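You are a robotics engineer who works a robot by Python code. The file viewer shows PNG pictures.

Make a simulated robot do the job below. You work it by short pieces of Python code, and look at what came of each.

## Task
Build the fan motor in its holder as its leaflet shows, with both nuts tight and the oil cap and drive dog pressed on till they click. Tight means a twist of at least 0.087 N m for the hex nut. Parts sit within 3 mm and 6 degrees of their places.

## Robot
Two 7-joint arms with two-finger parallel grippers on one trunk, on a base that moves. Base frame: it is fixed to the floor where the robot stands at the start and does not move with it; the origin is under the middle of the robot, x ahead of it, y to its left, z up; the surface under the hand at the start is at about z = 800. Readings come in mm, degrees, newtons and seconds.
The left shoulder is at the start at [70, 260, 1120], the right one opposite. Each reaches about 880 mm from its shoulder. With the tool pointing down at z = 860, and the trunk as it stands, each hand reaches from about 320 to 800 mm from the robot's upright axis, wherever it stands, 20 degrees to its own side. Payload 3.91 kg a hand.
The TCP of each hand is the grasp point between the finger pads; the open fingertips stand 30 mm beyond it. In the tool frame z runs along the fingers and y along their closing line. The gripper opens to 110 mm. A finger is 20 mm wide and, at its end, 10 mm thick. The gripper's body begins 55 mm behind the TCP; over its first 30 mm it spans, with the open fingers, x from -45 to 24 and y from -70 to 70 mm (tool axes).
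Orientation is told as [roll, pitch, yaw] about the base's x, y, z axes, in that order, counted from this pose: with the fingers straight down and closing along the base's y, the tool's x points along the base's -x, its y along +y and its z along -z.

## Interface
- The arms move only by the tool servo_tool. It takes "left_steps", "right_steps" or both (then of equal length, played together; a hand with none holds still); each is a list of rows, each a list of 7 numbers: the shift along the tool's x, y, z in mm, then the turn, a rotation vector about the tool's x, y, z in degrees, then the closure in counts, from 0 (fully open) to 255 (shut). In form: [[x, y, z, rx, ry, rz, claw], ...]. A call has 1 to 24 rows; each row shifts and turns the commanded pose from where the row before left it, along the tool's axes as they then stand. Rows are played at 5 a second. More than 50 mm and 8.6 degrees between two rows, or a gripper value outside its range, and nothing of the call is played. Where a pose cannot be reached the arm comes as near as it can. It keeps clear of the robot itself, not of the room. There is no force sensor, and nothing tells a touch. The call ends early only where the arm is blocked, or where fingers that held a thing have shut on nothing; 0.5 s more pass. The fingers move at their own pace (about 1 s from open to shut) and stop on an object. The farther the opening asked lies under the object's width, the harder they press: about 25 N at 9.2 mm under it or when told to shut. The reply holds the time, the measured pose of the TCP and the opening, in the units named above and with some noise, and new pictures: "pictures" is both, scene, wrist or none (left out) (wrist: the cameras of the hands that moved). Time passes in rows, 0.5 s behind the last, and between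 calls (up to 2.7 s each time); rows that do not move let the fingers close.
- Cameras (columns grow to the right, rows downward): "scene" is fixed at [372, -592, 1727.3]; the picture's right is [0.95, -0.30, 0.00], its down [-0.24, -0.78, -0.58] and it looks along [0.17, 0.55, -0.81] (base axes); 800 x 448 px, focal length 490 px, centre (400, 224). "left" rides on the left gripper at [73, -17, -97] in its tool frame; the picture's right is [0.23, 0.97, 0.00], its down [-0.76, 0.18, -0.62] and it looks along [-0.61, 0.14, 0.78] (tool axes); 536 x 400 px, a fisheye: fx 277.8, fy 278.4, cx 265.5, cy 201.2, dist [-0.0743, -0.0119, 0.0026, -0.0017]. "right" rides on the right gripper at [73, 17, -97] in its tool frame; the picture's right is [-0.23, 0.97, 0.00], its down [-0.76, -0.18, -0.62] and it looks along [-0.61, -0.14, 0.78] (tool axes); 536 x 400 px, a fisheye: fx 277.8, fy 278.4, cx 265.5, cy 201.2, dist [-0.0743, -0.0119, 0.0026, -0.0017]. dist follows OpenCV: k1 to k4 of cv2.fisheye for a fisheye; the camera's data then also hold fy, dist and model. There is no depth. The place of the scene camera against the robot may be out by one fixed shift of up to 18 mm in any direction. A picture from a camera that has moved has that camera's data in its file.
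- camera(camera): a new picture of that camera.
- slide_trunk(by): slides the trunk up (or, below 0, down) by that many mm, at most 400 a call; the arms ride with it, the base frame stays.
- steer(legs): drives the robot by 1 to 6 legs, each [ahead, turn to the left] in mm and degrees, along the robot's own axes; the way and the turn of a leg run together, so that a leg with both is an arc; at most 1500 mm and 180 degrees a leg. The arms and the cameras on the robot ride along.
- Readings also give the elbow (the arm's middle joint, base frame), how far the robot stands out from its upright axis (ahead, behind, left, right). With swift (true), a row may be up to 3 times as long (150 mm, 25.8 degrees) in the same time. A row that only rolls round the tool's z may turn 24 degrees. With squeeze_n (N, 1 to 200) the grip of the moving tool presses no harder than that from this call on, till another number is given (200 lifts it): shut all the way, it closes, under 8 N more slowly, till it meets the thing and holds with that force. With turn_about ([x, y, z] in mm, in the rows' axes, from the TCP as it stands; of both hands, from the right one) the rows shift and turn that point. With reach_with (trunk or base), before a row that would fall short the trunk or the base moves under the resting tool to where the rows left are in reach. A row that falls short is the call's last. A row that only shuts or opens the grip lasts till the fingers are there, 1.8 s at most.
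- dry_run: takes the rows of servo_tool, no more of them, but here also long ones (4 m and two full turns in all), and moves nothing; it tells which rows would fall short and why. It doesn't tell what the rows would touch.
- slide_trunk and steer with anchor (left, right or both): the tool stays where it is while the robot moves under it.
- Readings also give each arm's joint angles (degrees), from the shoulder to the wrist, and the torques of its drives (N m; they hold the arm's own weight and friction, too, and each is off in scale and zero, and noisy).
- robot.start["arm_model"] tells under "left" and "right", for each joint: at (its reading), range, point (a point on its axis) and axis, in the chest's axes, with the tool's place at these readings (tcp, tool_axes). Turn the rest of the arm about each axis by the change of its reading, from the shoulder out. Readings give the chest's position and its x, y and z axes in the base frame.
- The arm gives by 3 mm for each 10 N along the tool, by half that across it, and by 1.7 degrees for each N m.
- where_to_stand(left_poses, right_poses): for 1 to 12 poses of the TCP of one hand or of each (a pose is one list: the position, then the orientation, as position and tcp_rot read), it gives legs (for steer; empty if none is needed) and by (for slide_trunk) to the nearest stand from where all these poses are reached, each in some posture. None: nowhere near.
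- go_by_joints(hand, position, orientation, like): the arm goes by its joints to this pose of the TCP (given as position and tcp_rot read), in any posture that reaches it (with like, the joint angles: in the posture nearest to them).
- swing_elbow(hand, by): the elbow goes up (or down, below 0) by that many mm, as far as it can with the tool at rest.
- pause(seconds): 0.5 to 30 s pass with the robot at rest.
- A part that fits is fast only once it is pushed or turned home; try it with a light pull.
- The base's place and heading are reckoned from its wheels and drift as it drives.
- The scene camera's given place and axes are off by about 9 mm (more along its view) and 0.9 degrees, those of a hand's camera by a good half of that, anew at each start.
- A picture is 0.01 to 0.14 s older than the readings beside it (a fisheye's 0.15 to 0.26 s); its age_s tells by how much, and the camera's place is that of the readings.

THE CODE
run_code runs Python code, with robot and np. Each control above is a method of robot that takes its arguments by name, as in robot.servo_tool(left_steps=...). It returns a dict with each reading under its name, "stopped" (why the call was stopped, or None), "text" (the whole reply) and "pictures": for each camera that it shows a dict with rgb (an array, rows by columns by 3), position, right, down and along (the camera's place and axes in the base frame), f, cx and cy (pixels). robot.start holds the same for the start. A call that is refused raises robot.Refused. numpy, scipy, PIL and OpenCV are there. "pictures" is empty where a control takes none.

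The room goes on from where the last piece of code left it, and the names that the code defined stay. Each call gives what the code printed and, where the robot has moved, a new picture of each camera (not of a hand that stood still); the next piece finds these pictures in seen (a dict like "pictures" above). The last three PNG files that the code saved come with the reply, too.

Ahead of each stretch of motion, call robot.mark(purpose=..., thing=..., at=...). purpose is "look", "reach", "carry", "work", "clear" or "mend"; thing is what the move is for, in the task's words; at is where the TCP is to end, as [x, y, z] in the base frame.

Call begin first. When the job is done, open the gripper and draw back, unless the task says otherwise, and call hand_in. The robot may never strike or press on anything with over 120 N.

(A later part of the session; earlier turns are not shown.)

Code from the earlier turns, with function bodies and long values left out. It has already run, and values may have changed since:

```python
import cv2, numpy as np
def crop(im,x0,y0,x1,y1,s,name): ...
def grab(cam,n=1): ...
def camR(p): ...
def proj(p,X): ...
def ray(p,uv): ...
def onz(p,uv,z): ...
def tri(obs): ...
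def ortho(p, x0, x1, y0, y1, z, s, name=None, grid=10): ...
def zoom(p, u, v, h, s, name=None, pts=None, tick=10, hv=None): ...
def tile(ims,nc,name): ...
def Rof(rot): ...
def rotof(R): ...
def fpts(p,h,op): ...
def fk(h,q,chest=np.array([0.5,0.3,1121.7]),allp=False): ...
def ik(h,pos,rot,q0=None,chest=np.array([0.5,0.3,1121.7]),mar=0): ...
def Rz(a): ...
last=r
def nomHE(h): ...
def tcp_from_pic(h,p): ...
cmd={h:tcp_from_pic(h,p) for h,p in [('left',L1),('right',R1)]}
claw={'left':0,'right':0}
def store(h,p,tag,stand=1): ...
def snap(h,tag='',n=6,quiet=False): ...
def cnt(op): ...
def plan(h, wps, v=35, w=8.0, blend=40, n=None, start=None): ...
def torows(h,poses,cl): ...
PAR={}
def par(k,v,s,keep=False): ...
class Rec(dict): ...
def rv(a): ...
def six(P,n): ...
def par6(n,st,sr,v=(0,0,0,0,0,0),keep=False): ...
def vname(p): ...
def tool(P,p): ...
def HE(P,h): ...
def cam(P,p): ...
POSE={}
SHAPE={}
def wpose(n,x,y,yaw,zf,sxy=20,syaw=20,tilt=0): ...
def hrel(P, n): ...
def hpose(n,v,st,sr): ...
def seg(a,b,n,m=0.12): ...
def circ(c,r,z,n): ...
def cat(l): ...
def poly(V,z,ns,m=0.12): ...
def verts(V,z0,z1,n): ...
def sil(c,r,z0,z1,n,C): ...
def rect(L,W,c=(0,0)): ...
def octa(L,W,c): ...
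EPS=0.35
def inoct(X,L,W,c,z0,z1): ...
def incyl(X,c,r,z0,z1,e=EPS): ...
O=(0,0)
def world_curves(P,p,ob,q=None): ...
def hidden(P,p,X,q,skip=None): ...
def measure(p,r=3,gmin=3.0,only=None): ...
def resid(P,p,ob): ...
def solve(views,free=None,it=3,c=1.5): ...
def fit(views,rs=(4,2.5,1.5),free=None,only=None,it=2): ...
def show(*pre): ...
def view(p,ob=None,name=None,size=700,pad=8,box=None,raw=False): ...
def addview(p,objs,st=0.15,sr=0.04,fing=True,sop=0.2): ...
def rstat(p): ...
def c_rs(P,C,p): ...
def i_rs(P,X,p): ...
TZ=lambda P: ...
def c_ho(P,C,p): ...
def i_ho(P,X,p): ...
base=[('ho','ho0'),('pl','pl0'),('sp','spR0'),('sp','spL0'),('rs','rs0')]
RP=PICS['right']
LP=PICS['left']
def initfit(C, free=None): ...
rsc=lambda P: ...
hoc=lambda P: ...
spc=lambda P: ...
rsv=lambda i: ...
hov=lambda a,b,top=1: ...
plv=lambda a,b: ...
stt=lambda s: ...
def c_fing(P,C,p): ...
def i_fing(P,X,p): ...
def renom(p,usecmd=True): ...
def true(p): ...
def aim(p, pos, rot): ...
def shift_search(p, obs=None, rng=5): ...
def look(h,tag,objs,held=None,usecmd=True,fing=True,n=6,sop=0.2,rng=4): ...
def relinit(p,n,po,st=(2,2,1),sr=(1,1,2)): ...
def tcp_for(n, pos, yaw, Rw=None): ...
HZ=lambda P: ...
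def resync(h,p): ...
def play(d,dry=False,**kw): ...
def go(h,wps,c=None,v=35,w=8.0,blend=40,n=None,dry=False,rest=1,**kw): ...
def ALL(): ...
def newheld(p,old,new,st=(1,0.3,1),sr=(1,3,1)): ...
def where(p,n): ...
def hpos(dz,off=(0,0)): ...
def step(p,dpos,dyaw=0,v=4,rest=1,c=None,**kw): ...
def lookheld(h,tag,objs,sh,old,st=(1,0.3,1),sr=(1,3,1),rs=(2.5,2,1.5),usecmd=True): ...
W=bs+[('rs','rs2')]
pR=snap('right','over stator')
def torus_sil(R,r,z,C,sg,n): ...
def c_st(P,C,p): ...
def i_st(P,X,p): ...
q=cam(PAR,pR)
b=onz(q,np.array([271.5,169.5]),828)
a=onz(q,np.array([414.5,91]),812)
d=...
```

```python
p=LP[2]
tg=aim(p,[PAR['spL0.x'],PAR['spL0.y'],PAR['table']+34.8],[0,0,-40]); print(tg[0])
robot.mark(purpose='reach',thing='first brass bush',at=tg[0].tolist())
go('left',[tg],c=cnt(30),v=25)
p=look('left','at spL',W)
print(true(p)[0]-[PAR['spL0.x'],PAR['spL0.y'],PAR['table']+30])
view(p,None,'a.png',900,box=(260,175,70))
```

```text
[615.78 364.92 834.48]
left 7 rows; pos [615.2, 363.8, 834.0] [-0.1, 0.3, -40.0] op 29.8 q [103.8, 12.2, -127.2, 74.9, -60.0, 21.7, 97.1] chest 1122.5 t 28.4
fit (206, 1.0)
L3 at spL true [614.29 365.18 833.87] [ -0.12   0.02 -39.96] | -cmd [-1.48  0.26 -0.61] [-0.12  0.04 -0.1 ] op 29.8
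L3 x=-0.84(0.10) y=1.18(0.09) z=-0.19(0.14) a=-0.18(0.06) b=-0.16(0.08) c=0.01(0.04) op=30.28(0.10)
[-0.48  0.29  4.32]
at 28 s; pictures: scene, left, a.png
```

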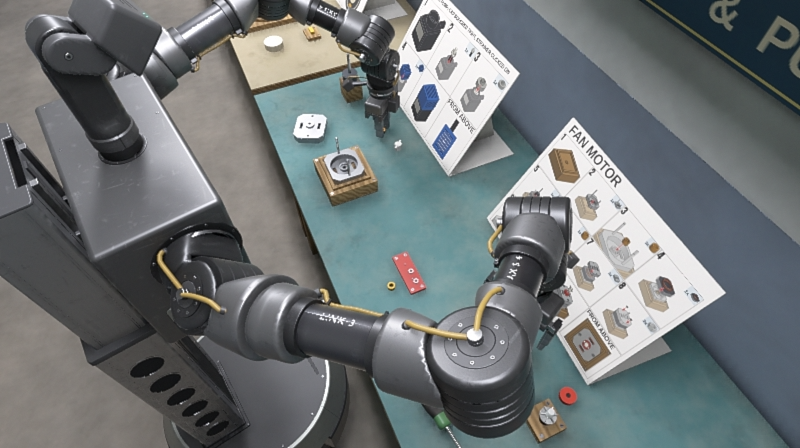

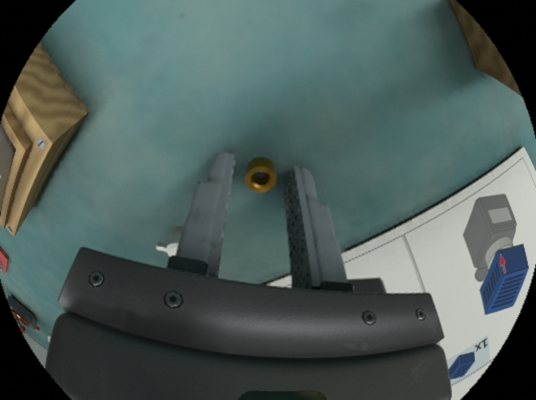

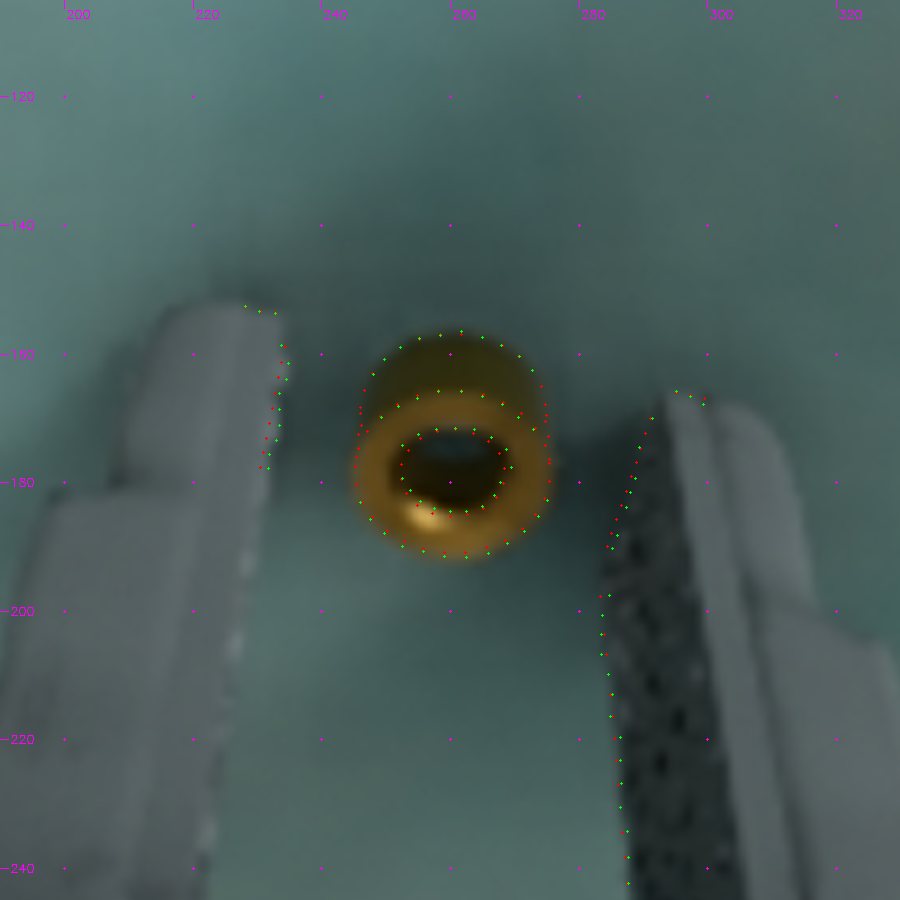

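```python
def shut(h,dpos=(0,0,0),dyaw=0,**kw):
    c0=cmd[h]; a=(c0[0]+np.array(dpos,float),Rz(dyaw)@c0[1])
    if np.linalg.norm(dpos)>0.05 or abs(dyaw)>0.05: return play({h:([a,a],[claw[h],255])},**kw)
    return play({h:([a],[255])},**kw)
shut('left',[0.4,-0.3,-0.8])
assert 13<last['left_opening']<18
W=[o for o in W if o[1]!='spL0']
hpose('spH',[0,0,-33.5,0,0,0],(2,1,1),(1,2,0))
p=lookheld('left','grip spL',W,'sp','spH',st=(2,1,0.7),sr=(0.5,1,0))
RZ=lambda P:HZ(P)+P['rs2.z']
def mpos(dz,a=0): return np.array([PAR['rs2.x'],PAR['rs2.y'],RZ(PAR)+dz])+Rz(PAR['rs2.c'])@[a,0,0]
t=mpos(PAR['RS.bz']+33.5+14); R=Rof([0,0,-70]); c0=cmd['left']
robot.mark(purpose='carry',thing='first brass bush',at=(t-[0,0,18]).tolist())
go('left',[(c0[0]+[-3,-8,90],c0[1]),(t+[75,12,30],R),(t+[0,0,25],R),(t,R)],blend=[55,50,20],v=35)
p=lookheld('left','spL over seat',W,'sp',p['held'],sr=(0.5,2,0))
view(p,'rs','a.png',1200)
```

```text
left 2 rows; pos [615.2, 364.0, 834.0] [-0.1, 0.3, -40.0] op 14.8 q [103.8, 12.1, -127.2, 74.8, -60.0, 21.7, 97.1] chest 1122.5 t 29.3
fit (144, 0.64)
L4 grip spL true [614.59 364.79 833.97] [ -0.07   0.12 -39.97] | -cmd [-1.59  0.17  0.29] [-0.01  0.08 -0.11] op 14.8
L4 x=-0.70(0.13) y=0.76(0.31) z=0.20(0.31) a=-0.08(0.08) b=-0.11(0.10) c=-0.01(0.06) op=16.04(0.10)
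fit (185, 0.73)
sp_L4 x=-0.52(0.34) y=-0.14(0.14) z=-33.23(0.54) a=0.04(0.48) b=0.18(0.71) c=0.00(0.00)
L4 x=-0.70(0.13) y=0.77(0.31) z=0.23(0.31) a=-0.07(0.08) b=-0.11(0.10) c=-0.01(0.06) op=16.06(0.10)
part vs holder [135.37 141.05 -37.97] [ 0.17  0.25 43.41] tq [24.77, -1.75, 7.32, -2.3, 0.08, -0.28, -0.08]
left 12 rows; pos [477.9, 223.8, 898.7] [-0.3, 0.2, -69.8] op 14.8 q [113.8, 10.7, -114.1, 115.4, -62.8, 13.5, 106.0] chest 1121.0 t 31.9
fit (277, 1.07)
L5 spL over seat true [477.42 223.95 902.91] [ -0.23   0.08 -69.82] | -cmd [-1.41 -0.24  3.11] [-0.    0.24  0.18] op 14.8
L5 x=-0.61(0.07) y=-0.07(0.06) z=3.55(0.09) a=-0.02(0.05) b=-0.12(0.06) c=0.06(0.04) op=16.02(0.10)
fit (319, 0.91)
sp_L5 x=-0.90(0.42) y=-0.21(0.14) z=-32.21(0.60) a=0.04(0.47) b=-0.07(0.93) c=0.00(0.00)
L5 x=-0.48(0.07) y=0.00(0.05) z=3.63(0.08) a=-0.04(0.05) b=-0.02(0.06) c=0.03(0.04) op=16.01(0.10)
part vs holder [-1.79  0.78 32.05] [-0.08  0.28 13.52] tq [20.09, -1.38, 8.03, -1.64, 0.14, -0.32, -0.11]
at 32 s; pictures: scene, left, a.png
```

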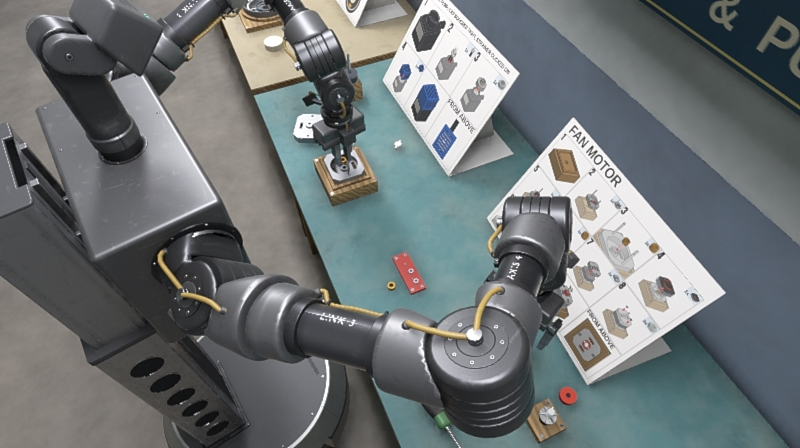

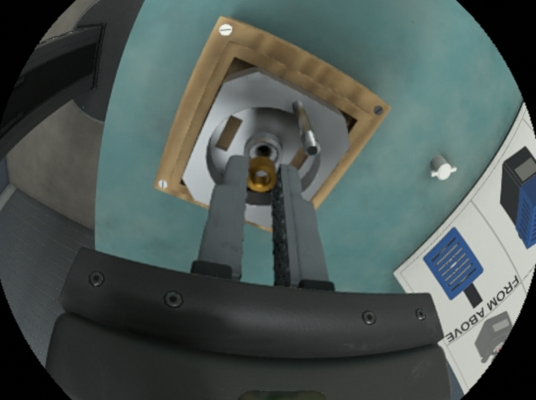

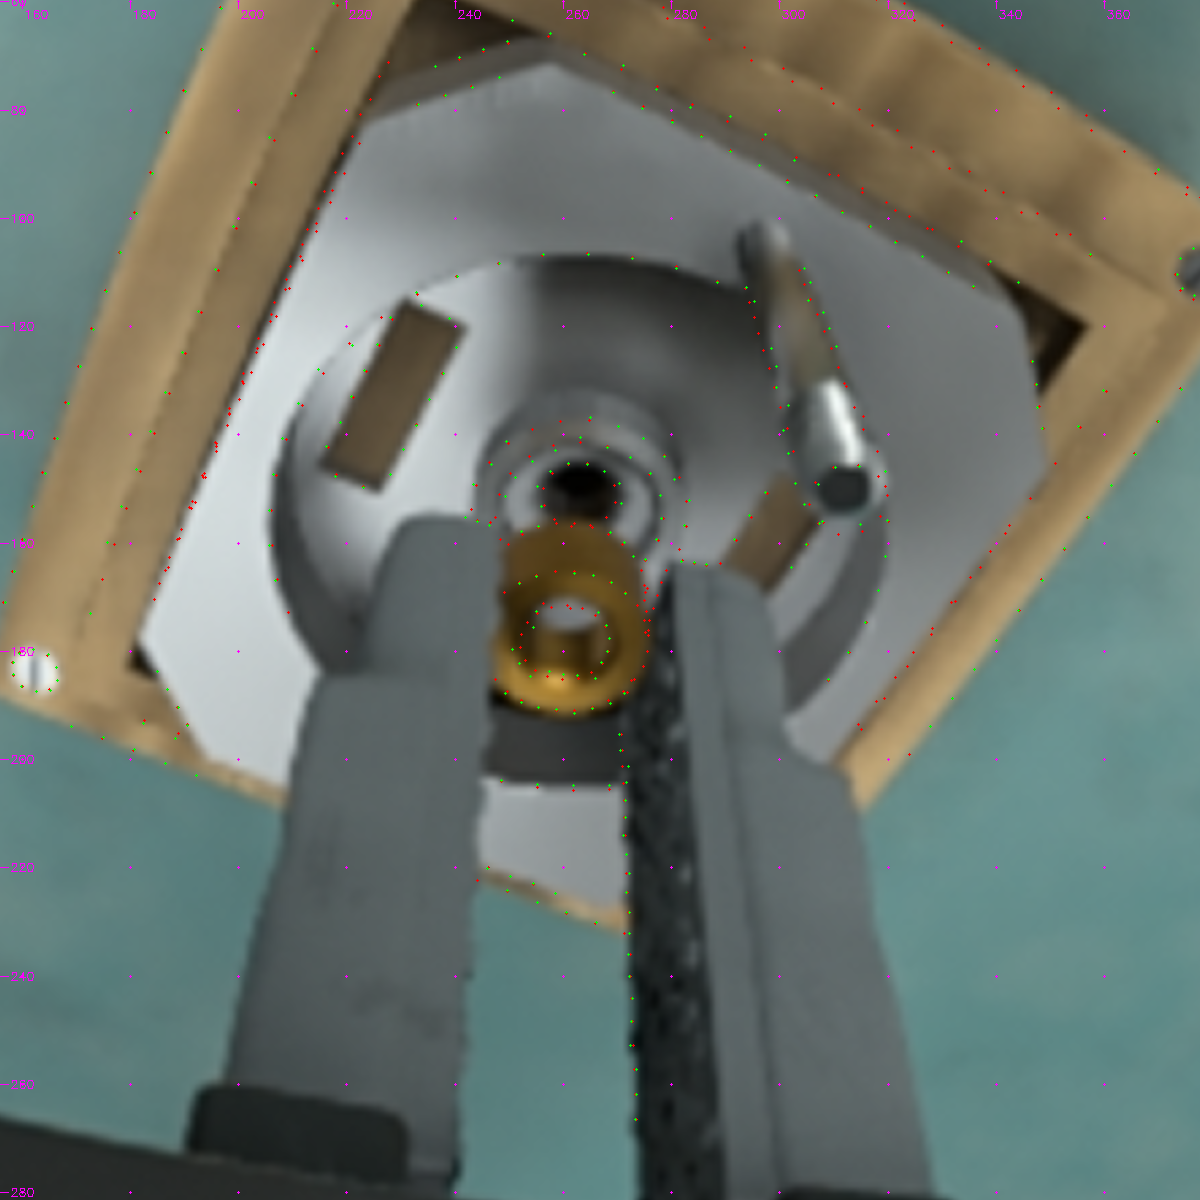

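```python
p=LP[5]
for k in 'xyzabc': PAR['L5.'+k]=0
d=shift_search(p,W,4); print(d); PAR['L5.x']-=d[0]; PAR['L5.y']-=d[1]
fit([p],(4,3,3,2,1.5),free=lambda k:k.startswith('L5.')); show('L5'); rstat(p)
def nofing(p):
    if ('fing','tool') in p['objs']: p['objs'].remove(('fing','tool')); p['occ']=[('fing','tool')]; p['M'].pop(('fing','tool'),None)
for q in [RP[i] for i in (4,7,8,9,10,11)]+LP[4:6]: nofing(q)
fit(ALL(),(2,1.5))
show('LR','heleft','fleft','cxleft','cyleft','kleft','heright','table','ho0','rs2','HO','RS','SP','L2','L3','L4','L5','R12','sp_L4','sp_L5')
rstat(p)
view(p,'ho','a.png',1400)
```

```text
[0.5 1.  0. ]
fit (319, 0.91)
L5 x=-0.49(0.07) y=-0.01(0.05) z=3.62(0.08) a=-0.04(0.05) b=-0.02(0.06) c=0.03(0.04) op=16.01(0.10)
L5 ('ho', 'ho0') top:47 0.17/0.23 bot:10 -0.00/0.05 ver:7 0.85/0.85 rim:12 -0.34/0.69 out:20 -0.73/0.73 scr:30 -0.01/0.19
L5 ('rs', 'rs2') top:30 0.10/0.17 bot:4 -0.30/0.30 rec:25 0.12/0.28 boss:10 0.01/0.48 cb:12 0.29/0.38 hole:8 -0.56/0.56 slot:23 -0.18/0.18 stud:14 1.08/1.08 stop:8 0.02/0.73
L5 ('fing', 'tool') endm:3 0.26/0.26 farp:20 0.03/0.23 endp:3 0.14/0.20
L5 ('sp', 'sp_L5') top:14 -0.13/0.26 hole:14 -0.13/0.83 bot:5 -0.42/0.42
fit (6594, 0.58)
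LR x=-0.59(0.35) y=-0.14(0.35) z=0.50(0.36) a=-0.01(0.05) b=0.00(0.05) c=-0.01(0.04)
heleft x=5.44(0.27) y=-0.50(0.22) z=2.01(0.27) a=-0.71(0.08) b=0.07(0.11) c=-0.28(0.07)
fleft =-0.19(0.11)
cxleft =-0.14(0.38)
cyleft =0.12(0.36)
kleft =-0.05(0.07)
heright x=5.78(0.23) y=2.92(0.18) z=-3.29(0.21) a=0.04(0.07) b=-0.26(0.09) c=-0.41(0.06)
table =799.55(0.31)
ho0 x=478.89(0.26) y=224.06(0.25) c=-83.38(0.05)
rs2 x=478.94(0.26) y=224.12(0.26) c=-84.35(0.10) a=-0.11(0.09) b=0.19(0.10) z=0.81(0.19)
HO L=132.22(0.15) W=120.20(0.13) H=39.30(0.14) l=93.47(0.15) w=81.71(0.16) h=47.00(0.17) t=7.12(0.06) hr=8.16(0.10) sx=59.02(0.07) sy=53.07(0.06) sr=3.50(0.02)
RS L=91.97(0.09) W=79.99(0.08) c=13.04(0.04) H=19.23(0.13) r=33.42(0.03) fl=4.01(0.14) br=12.01(0.03) bz=12.52(0.14) cr=9.31(0.04) cz=7.25(0.14) hr=4.21(0.03) sl=23.62(0.08) sw=7.93(0.04) sy=23.99(0.03) sx=38.38(0.06) sr=2.66(0.01) sz=71.67(0.19)
SP r=8.03(0.04) h=4.27(0.05) H=9.11(0.11)
L2 x=-0.35(0.34) y=-0.12(0.32) z=-0.26(0.36) a=0.05(0.07) b=-0.03(0.09) c=-0.08(0.06) op=45.25(0.09)
L3 x=-0.42(0.32) y=1.07(0.33) z=-0.47(0.33) a=-0.09(0.08) b=-0.09(0.09) c=0.02(0.06) op=30.24(0.11)
L4 x=-0.30(0.32) y=0.31(0.40) z=-0.37(0.41) a=-0.02(0.08) b=-0.04(0.10) c=0.00(0.07) op=16.06(0.10)
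L5 x=-0.02(0.32) y=-0.31(0.33) z=2.95(0.32) a=0.04(0.08) b=0.00(0.09) c=-0.05(0.07) op=16.01(0.10)
R12 x=1.18(0.28) y=-0.30(0.29) z=-0.10(0.26) a=0.04(0.09) b=-0.09(0.08) c=-0.13(0.06) op=97.50(0.09)
sp_L4 x=-0.35(0.40) y=-0.09(0.21) z=-33.51(0.55) a=0.02(0.48) b=0.18(0.73) c=0.00(0.00)
sp_L5 x=-0.86(0.45) y=-0.21(0.19) z=-32.35(0.62) a=0.07(0.47) b=0.18(0.95) c=0.00(0.00)
L5 ('ho', 'ho0') top:47 0.08/0.16 bot:12 0.06/0.06 ver:8 0.95/0.95 rim:11 -0.42/0.68 out:21 -0.23/0.28 scr:30 -0.03/0.23
L5 ('rs', 'rs2') top:30 0.08/0.19 bot:5 -0.26/0.26 rec:25 0.06/0.23 boss:10 -0.02/0.37 cb:11 0.19/0.40 hole:8 -0.48/0.48 slot:23 -0.18/0.18 stud:14 0.90/0.93 stop:8 -0.16/0.67
L5 ('sp', 'sp_L5') top:16 -0.09/0.22 hole:14 -0.32/0.88 bot:5 -0.32/0.32
at 32 s; pictures: a.png
```

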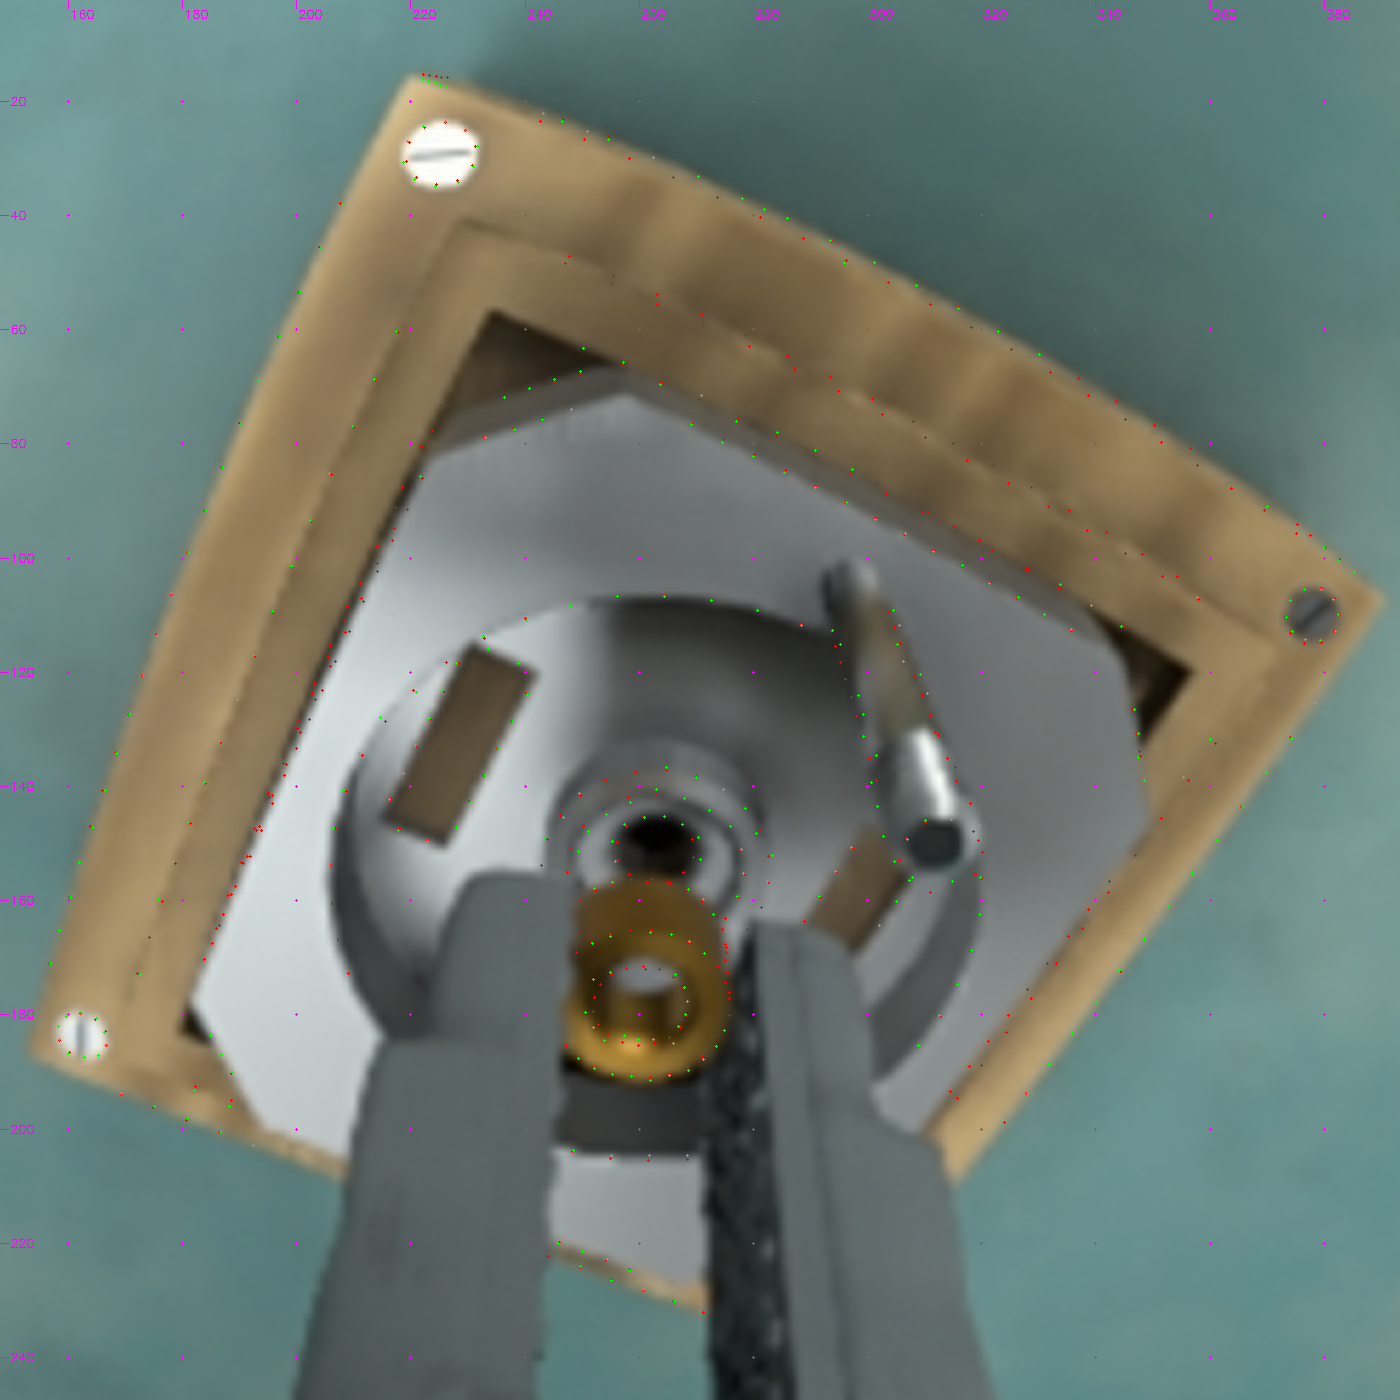

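```python
par('L5.z',0,3,keep=True); 
for k in ('R3','R6','R2'): par(k+'.z',0,2,keep=True)
solve(ALL(),it=2)
for k in 'ab': PAR['sp_L4.'+k]=0
tg=aim(p,*tcp_for('sp_L4',mpos(PAR['RS.bz']+2.5),-70)); tg[0][2]=mpos(PAR['RS.bz']+2.5+33.5)[2]; print(tg[0],rotof(tg[1]),cmd['left'][0])
go('left',[tg],v=6)
p=look('left','spL near seat',W,held=('sp','sp_L4'),fing=False)
print(where(p,'sp_L4')[0]-mpos(0),last['left_joint torques'])
view(p,'rs','a.png',1000,box=(262,170,60))
```

```text
[480.23 224.09 888.54] [  0.32  -0.18 -70.07] [478.83 224.19 899.8 ]
left 5 rows; pos [478.8, 223.9, 887.4] [0.1, -0.1, -70.3] op 14.8 q [112.5, 10.6, -114.7, 115.2, -62.4, 11.6, 105.3] chest 1121.0 t 33.0
fit (255, 0.79)
L6 spL near seat true [478.72 224.26 889.77] [  0.06  -0.15 -70.4 ] | -cmd [-1.51  0.17  1.23] [-0.06  0.26 -0.33] op 14.8
L6 x=0.03(0.06) y=0.55(0.05) z=2.19(0.08) a=0.00(0.05) b=0.07(0.06) c=-0.07(0.04) op=14.80(0.00)
[-0.42  0.36 16.27] [19.66, -0.14, 7.79, -1.56, 0.08, -0.34, -0.13]
at 33 s; pictures: scene, left, a.png
```

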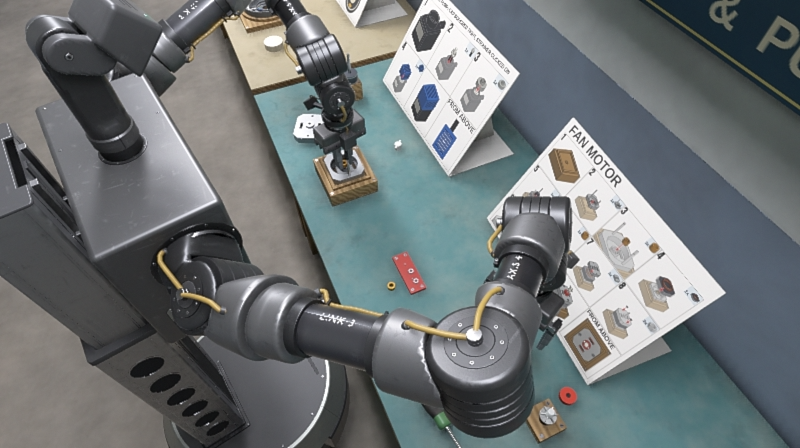

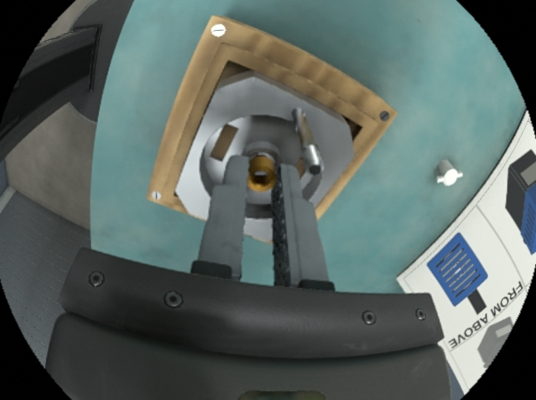

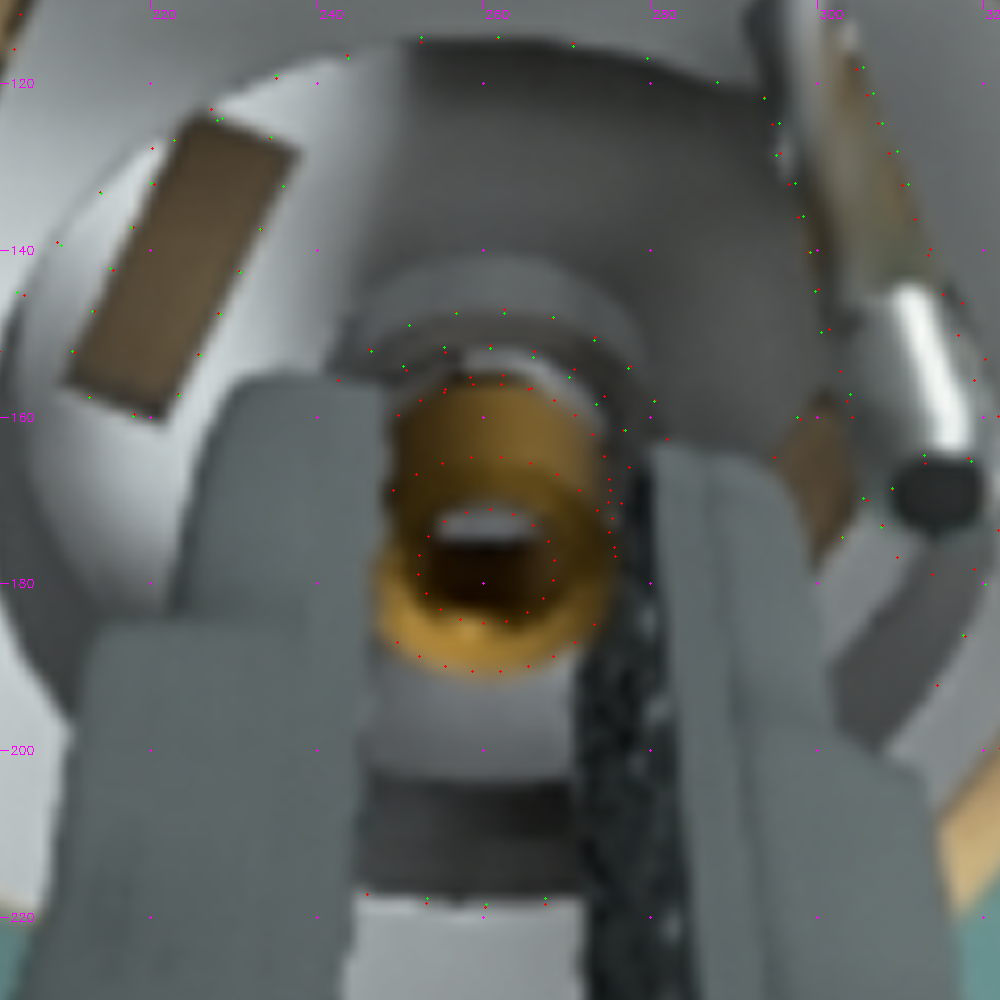

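```python
step(p,[0.45,-0.35,-7.0],v=3)
p=look('left','spL in seat',W,held=('sp','sp_L4'),fing=False)
print(where(p,'sp_L4')[0]-mpos(0),last['left_joint torques'])
view(p,'rs','a.png',1000,box=(262,170,60))
```

```text
left 6 rows; pos [479.8, 223.3, 883.8] [0.1, 0.0, -70.3] op 14.8 q [111.8, 10.3, -115.0, 114.8, -62.3, 11.0, 105.1] chest 1119.5 t 34.3
fit (250, 0.7)
L7 spL in seat true [479.32 223.69 882.96] [  0.2   -0.11 -70.4 ] | -cmd [-1.36 -0.05  1.42] [ 0.02  0.13 -0.33] op 14.8
L7 x=-0.13(0.05) y=0.16(0.04) z=0.05(0.07) a=-0.02(0.04) b=-0.08(0.05) c=-0.08(0.04) op=14.80(0.00)
[ 0.26 -0.16  9.46] [18.09, -2.1, 7.17, -1.15, 0.3, -0.37, -0.02]
at 34 s; pictures: scene, left, a.png
```

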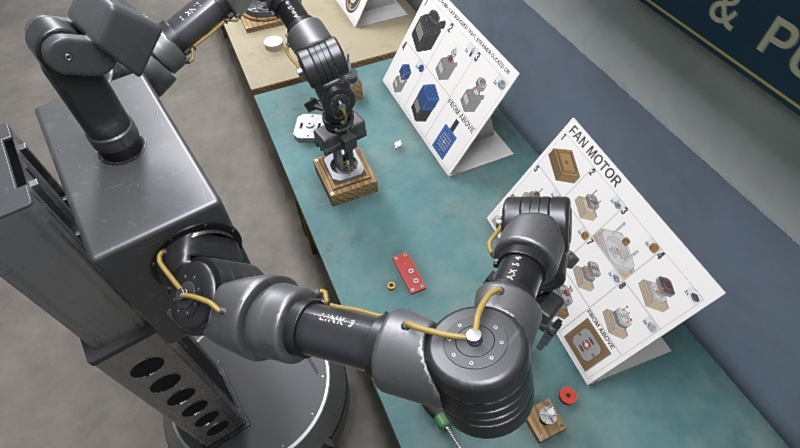

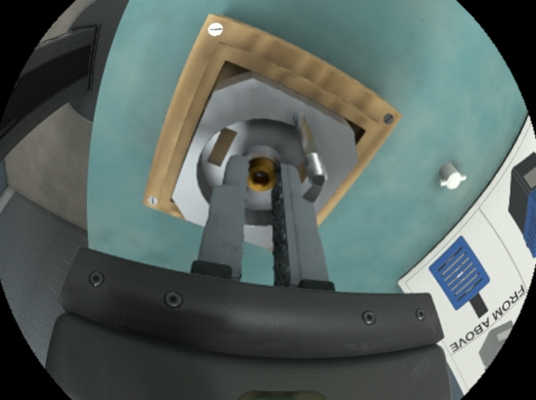

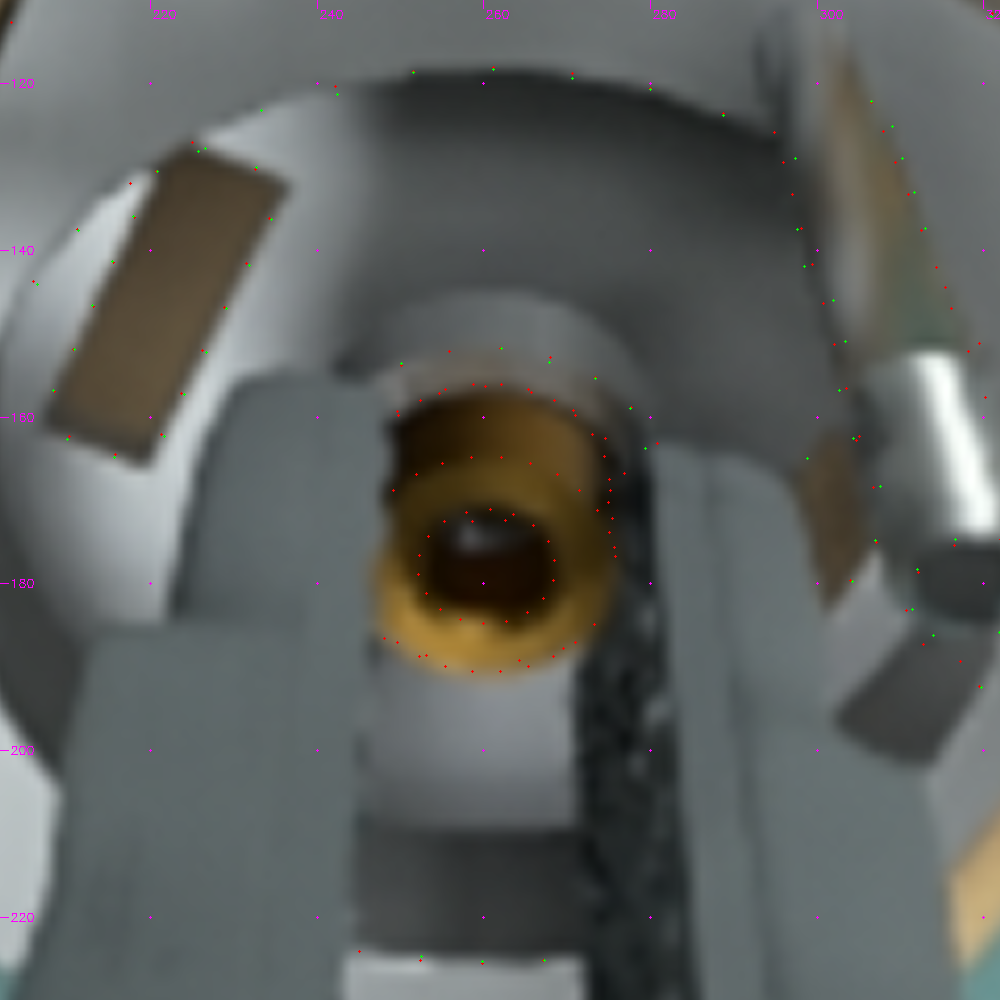

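```python
def release(h,op,up,pre=0.0,v=30):
    c0=cmd[h]; a=(c0[0]+[0,0,pre],c0[1])
    ps=([a] if pre else [])+[a]+plan(h,[(c0[0]+[0,0,up],c0[1])],start=a,v=v); ps.append(ps[-1])
    return play({h:(ps,([claw[h]] if pre else [])+[cnt(op)])})
robot.mark(purpose='clear',thing='first brass bush',at=(cmd['left'][0]+[0,0,70]).tolist())
release('left',26,70)
wpose('sp1',PAR['rs2.x'],PAR['rs2.y'],0,lambda P:RZ(P)+P['sp1.z'],sxy=1,syaw=0); par('sp1.z',7.2,1)
p=look('left','spL placed',W+[('sp','sp1')])
fit([p],(2,1.5),free=lambda k:k.startswith((vname(p)+'.','sp1.'))); show('sp1','rs2')
view(p,'rs','a.png',1000)
```

```text
left 7 rows; pos [479.9, 222.7, 951.2] [0.0, -0.1, -70.3] op 25.8 q [119.8, 11.7, -111.1, 115.2, -64.5, 20.3, 105.2] chest 1119.0 t 36.5
fit (347, 1.09)
L8 spL placed true [479.78 224.24 951.47] [ -0.17  -0.06 -70.41] | -cmd [-0.9   0.5  -0.07] [-0.06  0.5  -0.34] op 25.8
L8 x=0.07(0.14) y=1.19(0.12) z=0.03(0.12) a=-0.07(0.06) b=0.24(0.07) c=-0.09(0.05) op=26.53(0.08)
fit (346, 1.03)
sp1 x=479.43(0.23) y=223.74(0.33) c=0.00(0.00) z=7.86(0.91)
rs2 x=478.99(0.26) y=224.14(0.26) c=-84.36(0.09) a=-0.10(0.09) b=0.20(0.10) z=0.76(0.18)
at 37 s; pictures: scene, left, a.png
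```

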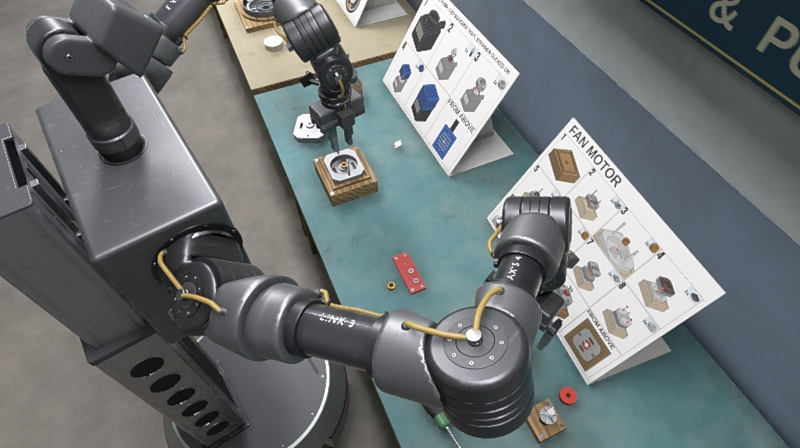

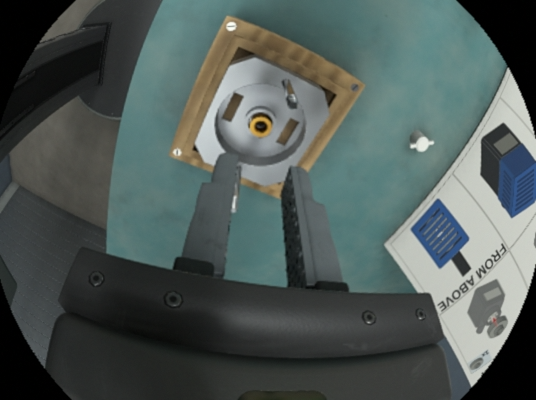

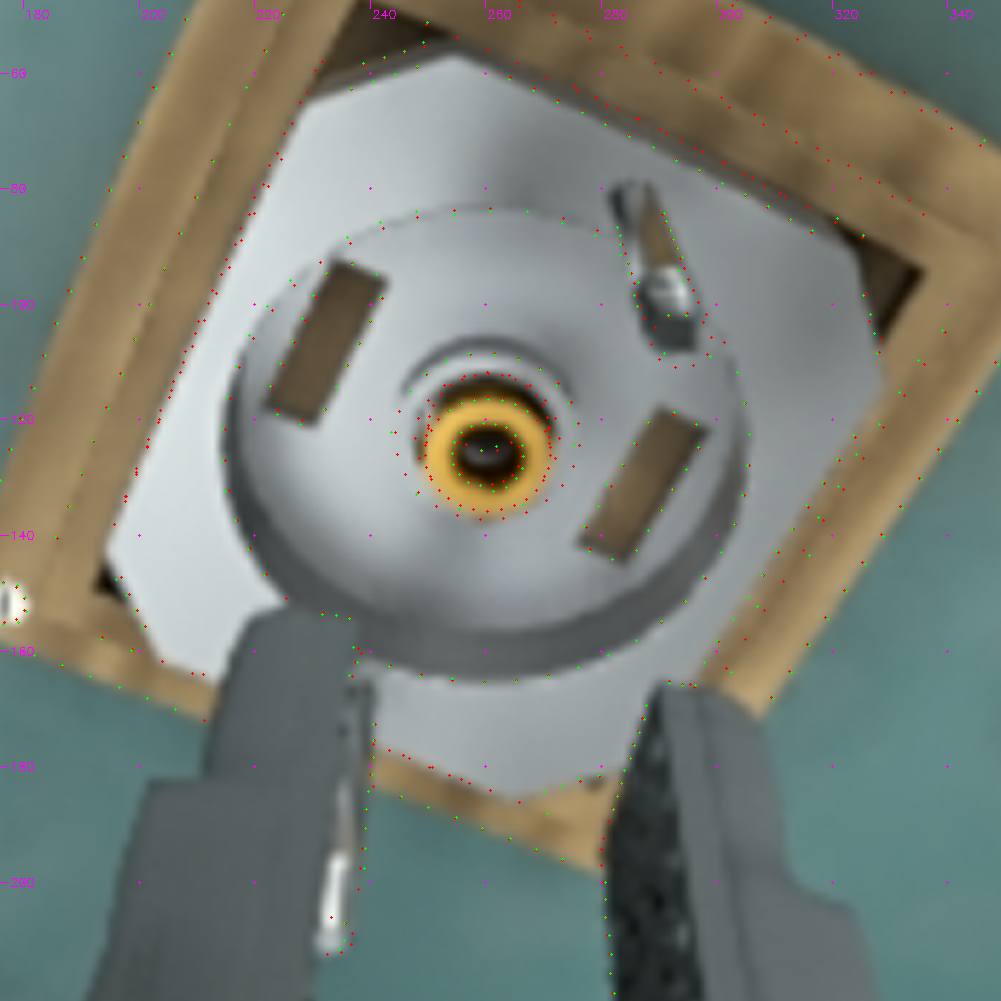

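```python
wp=[([500,300,1000],[0,0,-65]),([574,537,995],[0,0,-50])]
go('left',wp+[([574,537,930],[0,0,-50])],dry=True)
robot.mark(purpose='reach',thing='rotor',at=[574,537,995])
go('left',wp,c=cnt(30),v=42,blend=60)
pL=snap('left','over rotor'); renom(pL)
tg=aim(pR,[PAR['sta0.x'],PAR['sta0.y'],PAR['table']+PAR['ST.z0']+4+30],[0,0,PAR['sta0.c']]); print(tg[0],rotof(tg[1]))
robot.mark(purpose='reach',thing='stator',at=tg[0].tolist())
go('right',[(tg[0]+[0,0,50],tg[1]),tg],c=cnt(96),v=25,blend=25)
WR=[('pl','pl0'),('sp','spR0'),('oc','oc0')]
p=look('right','at stator',WR+[('st','sta0')])
fit([p,pR],(2,1.5),free=lambda k:k.startswith((vname(p)+'.','R13.','sta0.','ST.','OC.','oc0.'))); show('sta0','ST',vname(p)); rstat(p)
print(true(p)[0],rotof(true(p)[1]))
view(p,'st','a.png',1100); crop(pL['rgb'],150,50,380,280,4.5,'b.png')
```

```text
15 rows: every row is in reach
left 12 rows; pos [574.0, 535.2, 995.0] [-0.2, 0.1, -50.0] op 29.9 q [121.1, 25.0, -135.0, 68.0, -72.5, 37.3, 60.4] chest 1122.3 t 39.2
L9 over rotor tcp [573.   535.76 994.3 ] [ -0.18   0.04 -50.1 ] | err [-1.   -1.24 -0.7 ] [-0.08  0.16 -0.1 ] op 29.9
[ 657.74 -296.17  844.85] [   0.36   -0.18 -150.4 ]
right 7 rows; pos [657.3, -297.2, 843.8] [0.0, -0.3, -150.4] op 95.7 q [114.0, 59.8, -129.2, 105.4, -69.8, 6.8, -60.0] chest 1121.9 t 41.1
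fit (325, 0.66)
R14 at stator true [ 659.49 -297.46  843.82] [  -0.01   -0.37 -150.4 ] | -cmd [ 1.75 -1.28 -1.03] [0.24 0.35 0.  ] op 95.7
R14 x=1.80(0.04) y=-0.86(0.05) z=-0.62(0.05) a=-0.04(0.04) b=0.07(0.06) c=-0.05(0.02) op=95.71(0.08)
fit (669, 0.53)
sta0 x=659.11(0.32) y=-297.89(0.29) c=-150.31(0.10)
ST L=91.16(0.15) W=79.23(0.16) c=13.04(0.11) H=23.23(0.35) z0=9.50(0.47) hr=3.20(0.05) R=26.34(0.12) r=3.72(0.17) zc=-1.08(0.38)
R14 x=1.25(0.32) y=-1.01(0.29) z=-0.44(0.24) a=-0.10(0.06) b=0.05(0.08) c=-0.13(0.07) op=95.71(0.08)
R14 ('pl', 'pl0') top:56 0.07/0.15 bot:28 0.17/0.17
R14 ('sp', 'spR0') top:2 -0.43/0.56 hole:1 -0.41/0.41 bot:11 -0.17/0.20
R14 ('oc', 'oc0') top:31 -0.00/0.08 hole:18 -0.05/0.08 bot:15 -0.07/0.11
R14 ('st', 'sta0') top:62 0.01/0.11 bot:16 -0.04/0.09 holes:25 -0.35/0.35 co:8 0.04/0.16 ci:2 -0.38/0.38
R14 ('fing', 'tool') farm:20 -0.20/0.20 endm:3 0.35/0.35 tipp:7 0.46/0.48 farp:20 -0.21/0.21 endp:3 0.72/0.72
[ 658.94 -297.6   844.  ] [   0.05   -0.39 -150.48]
at 41 s; pictures: scene, right, left, a.png, b.png
```

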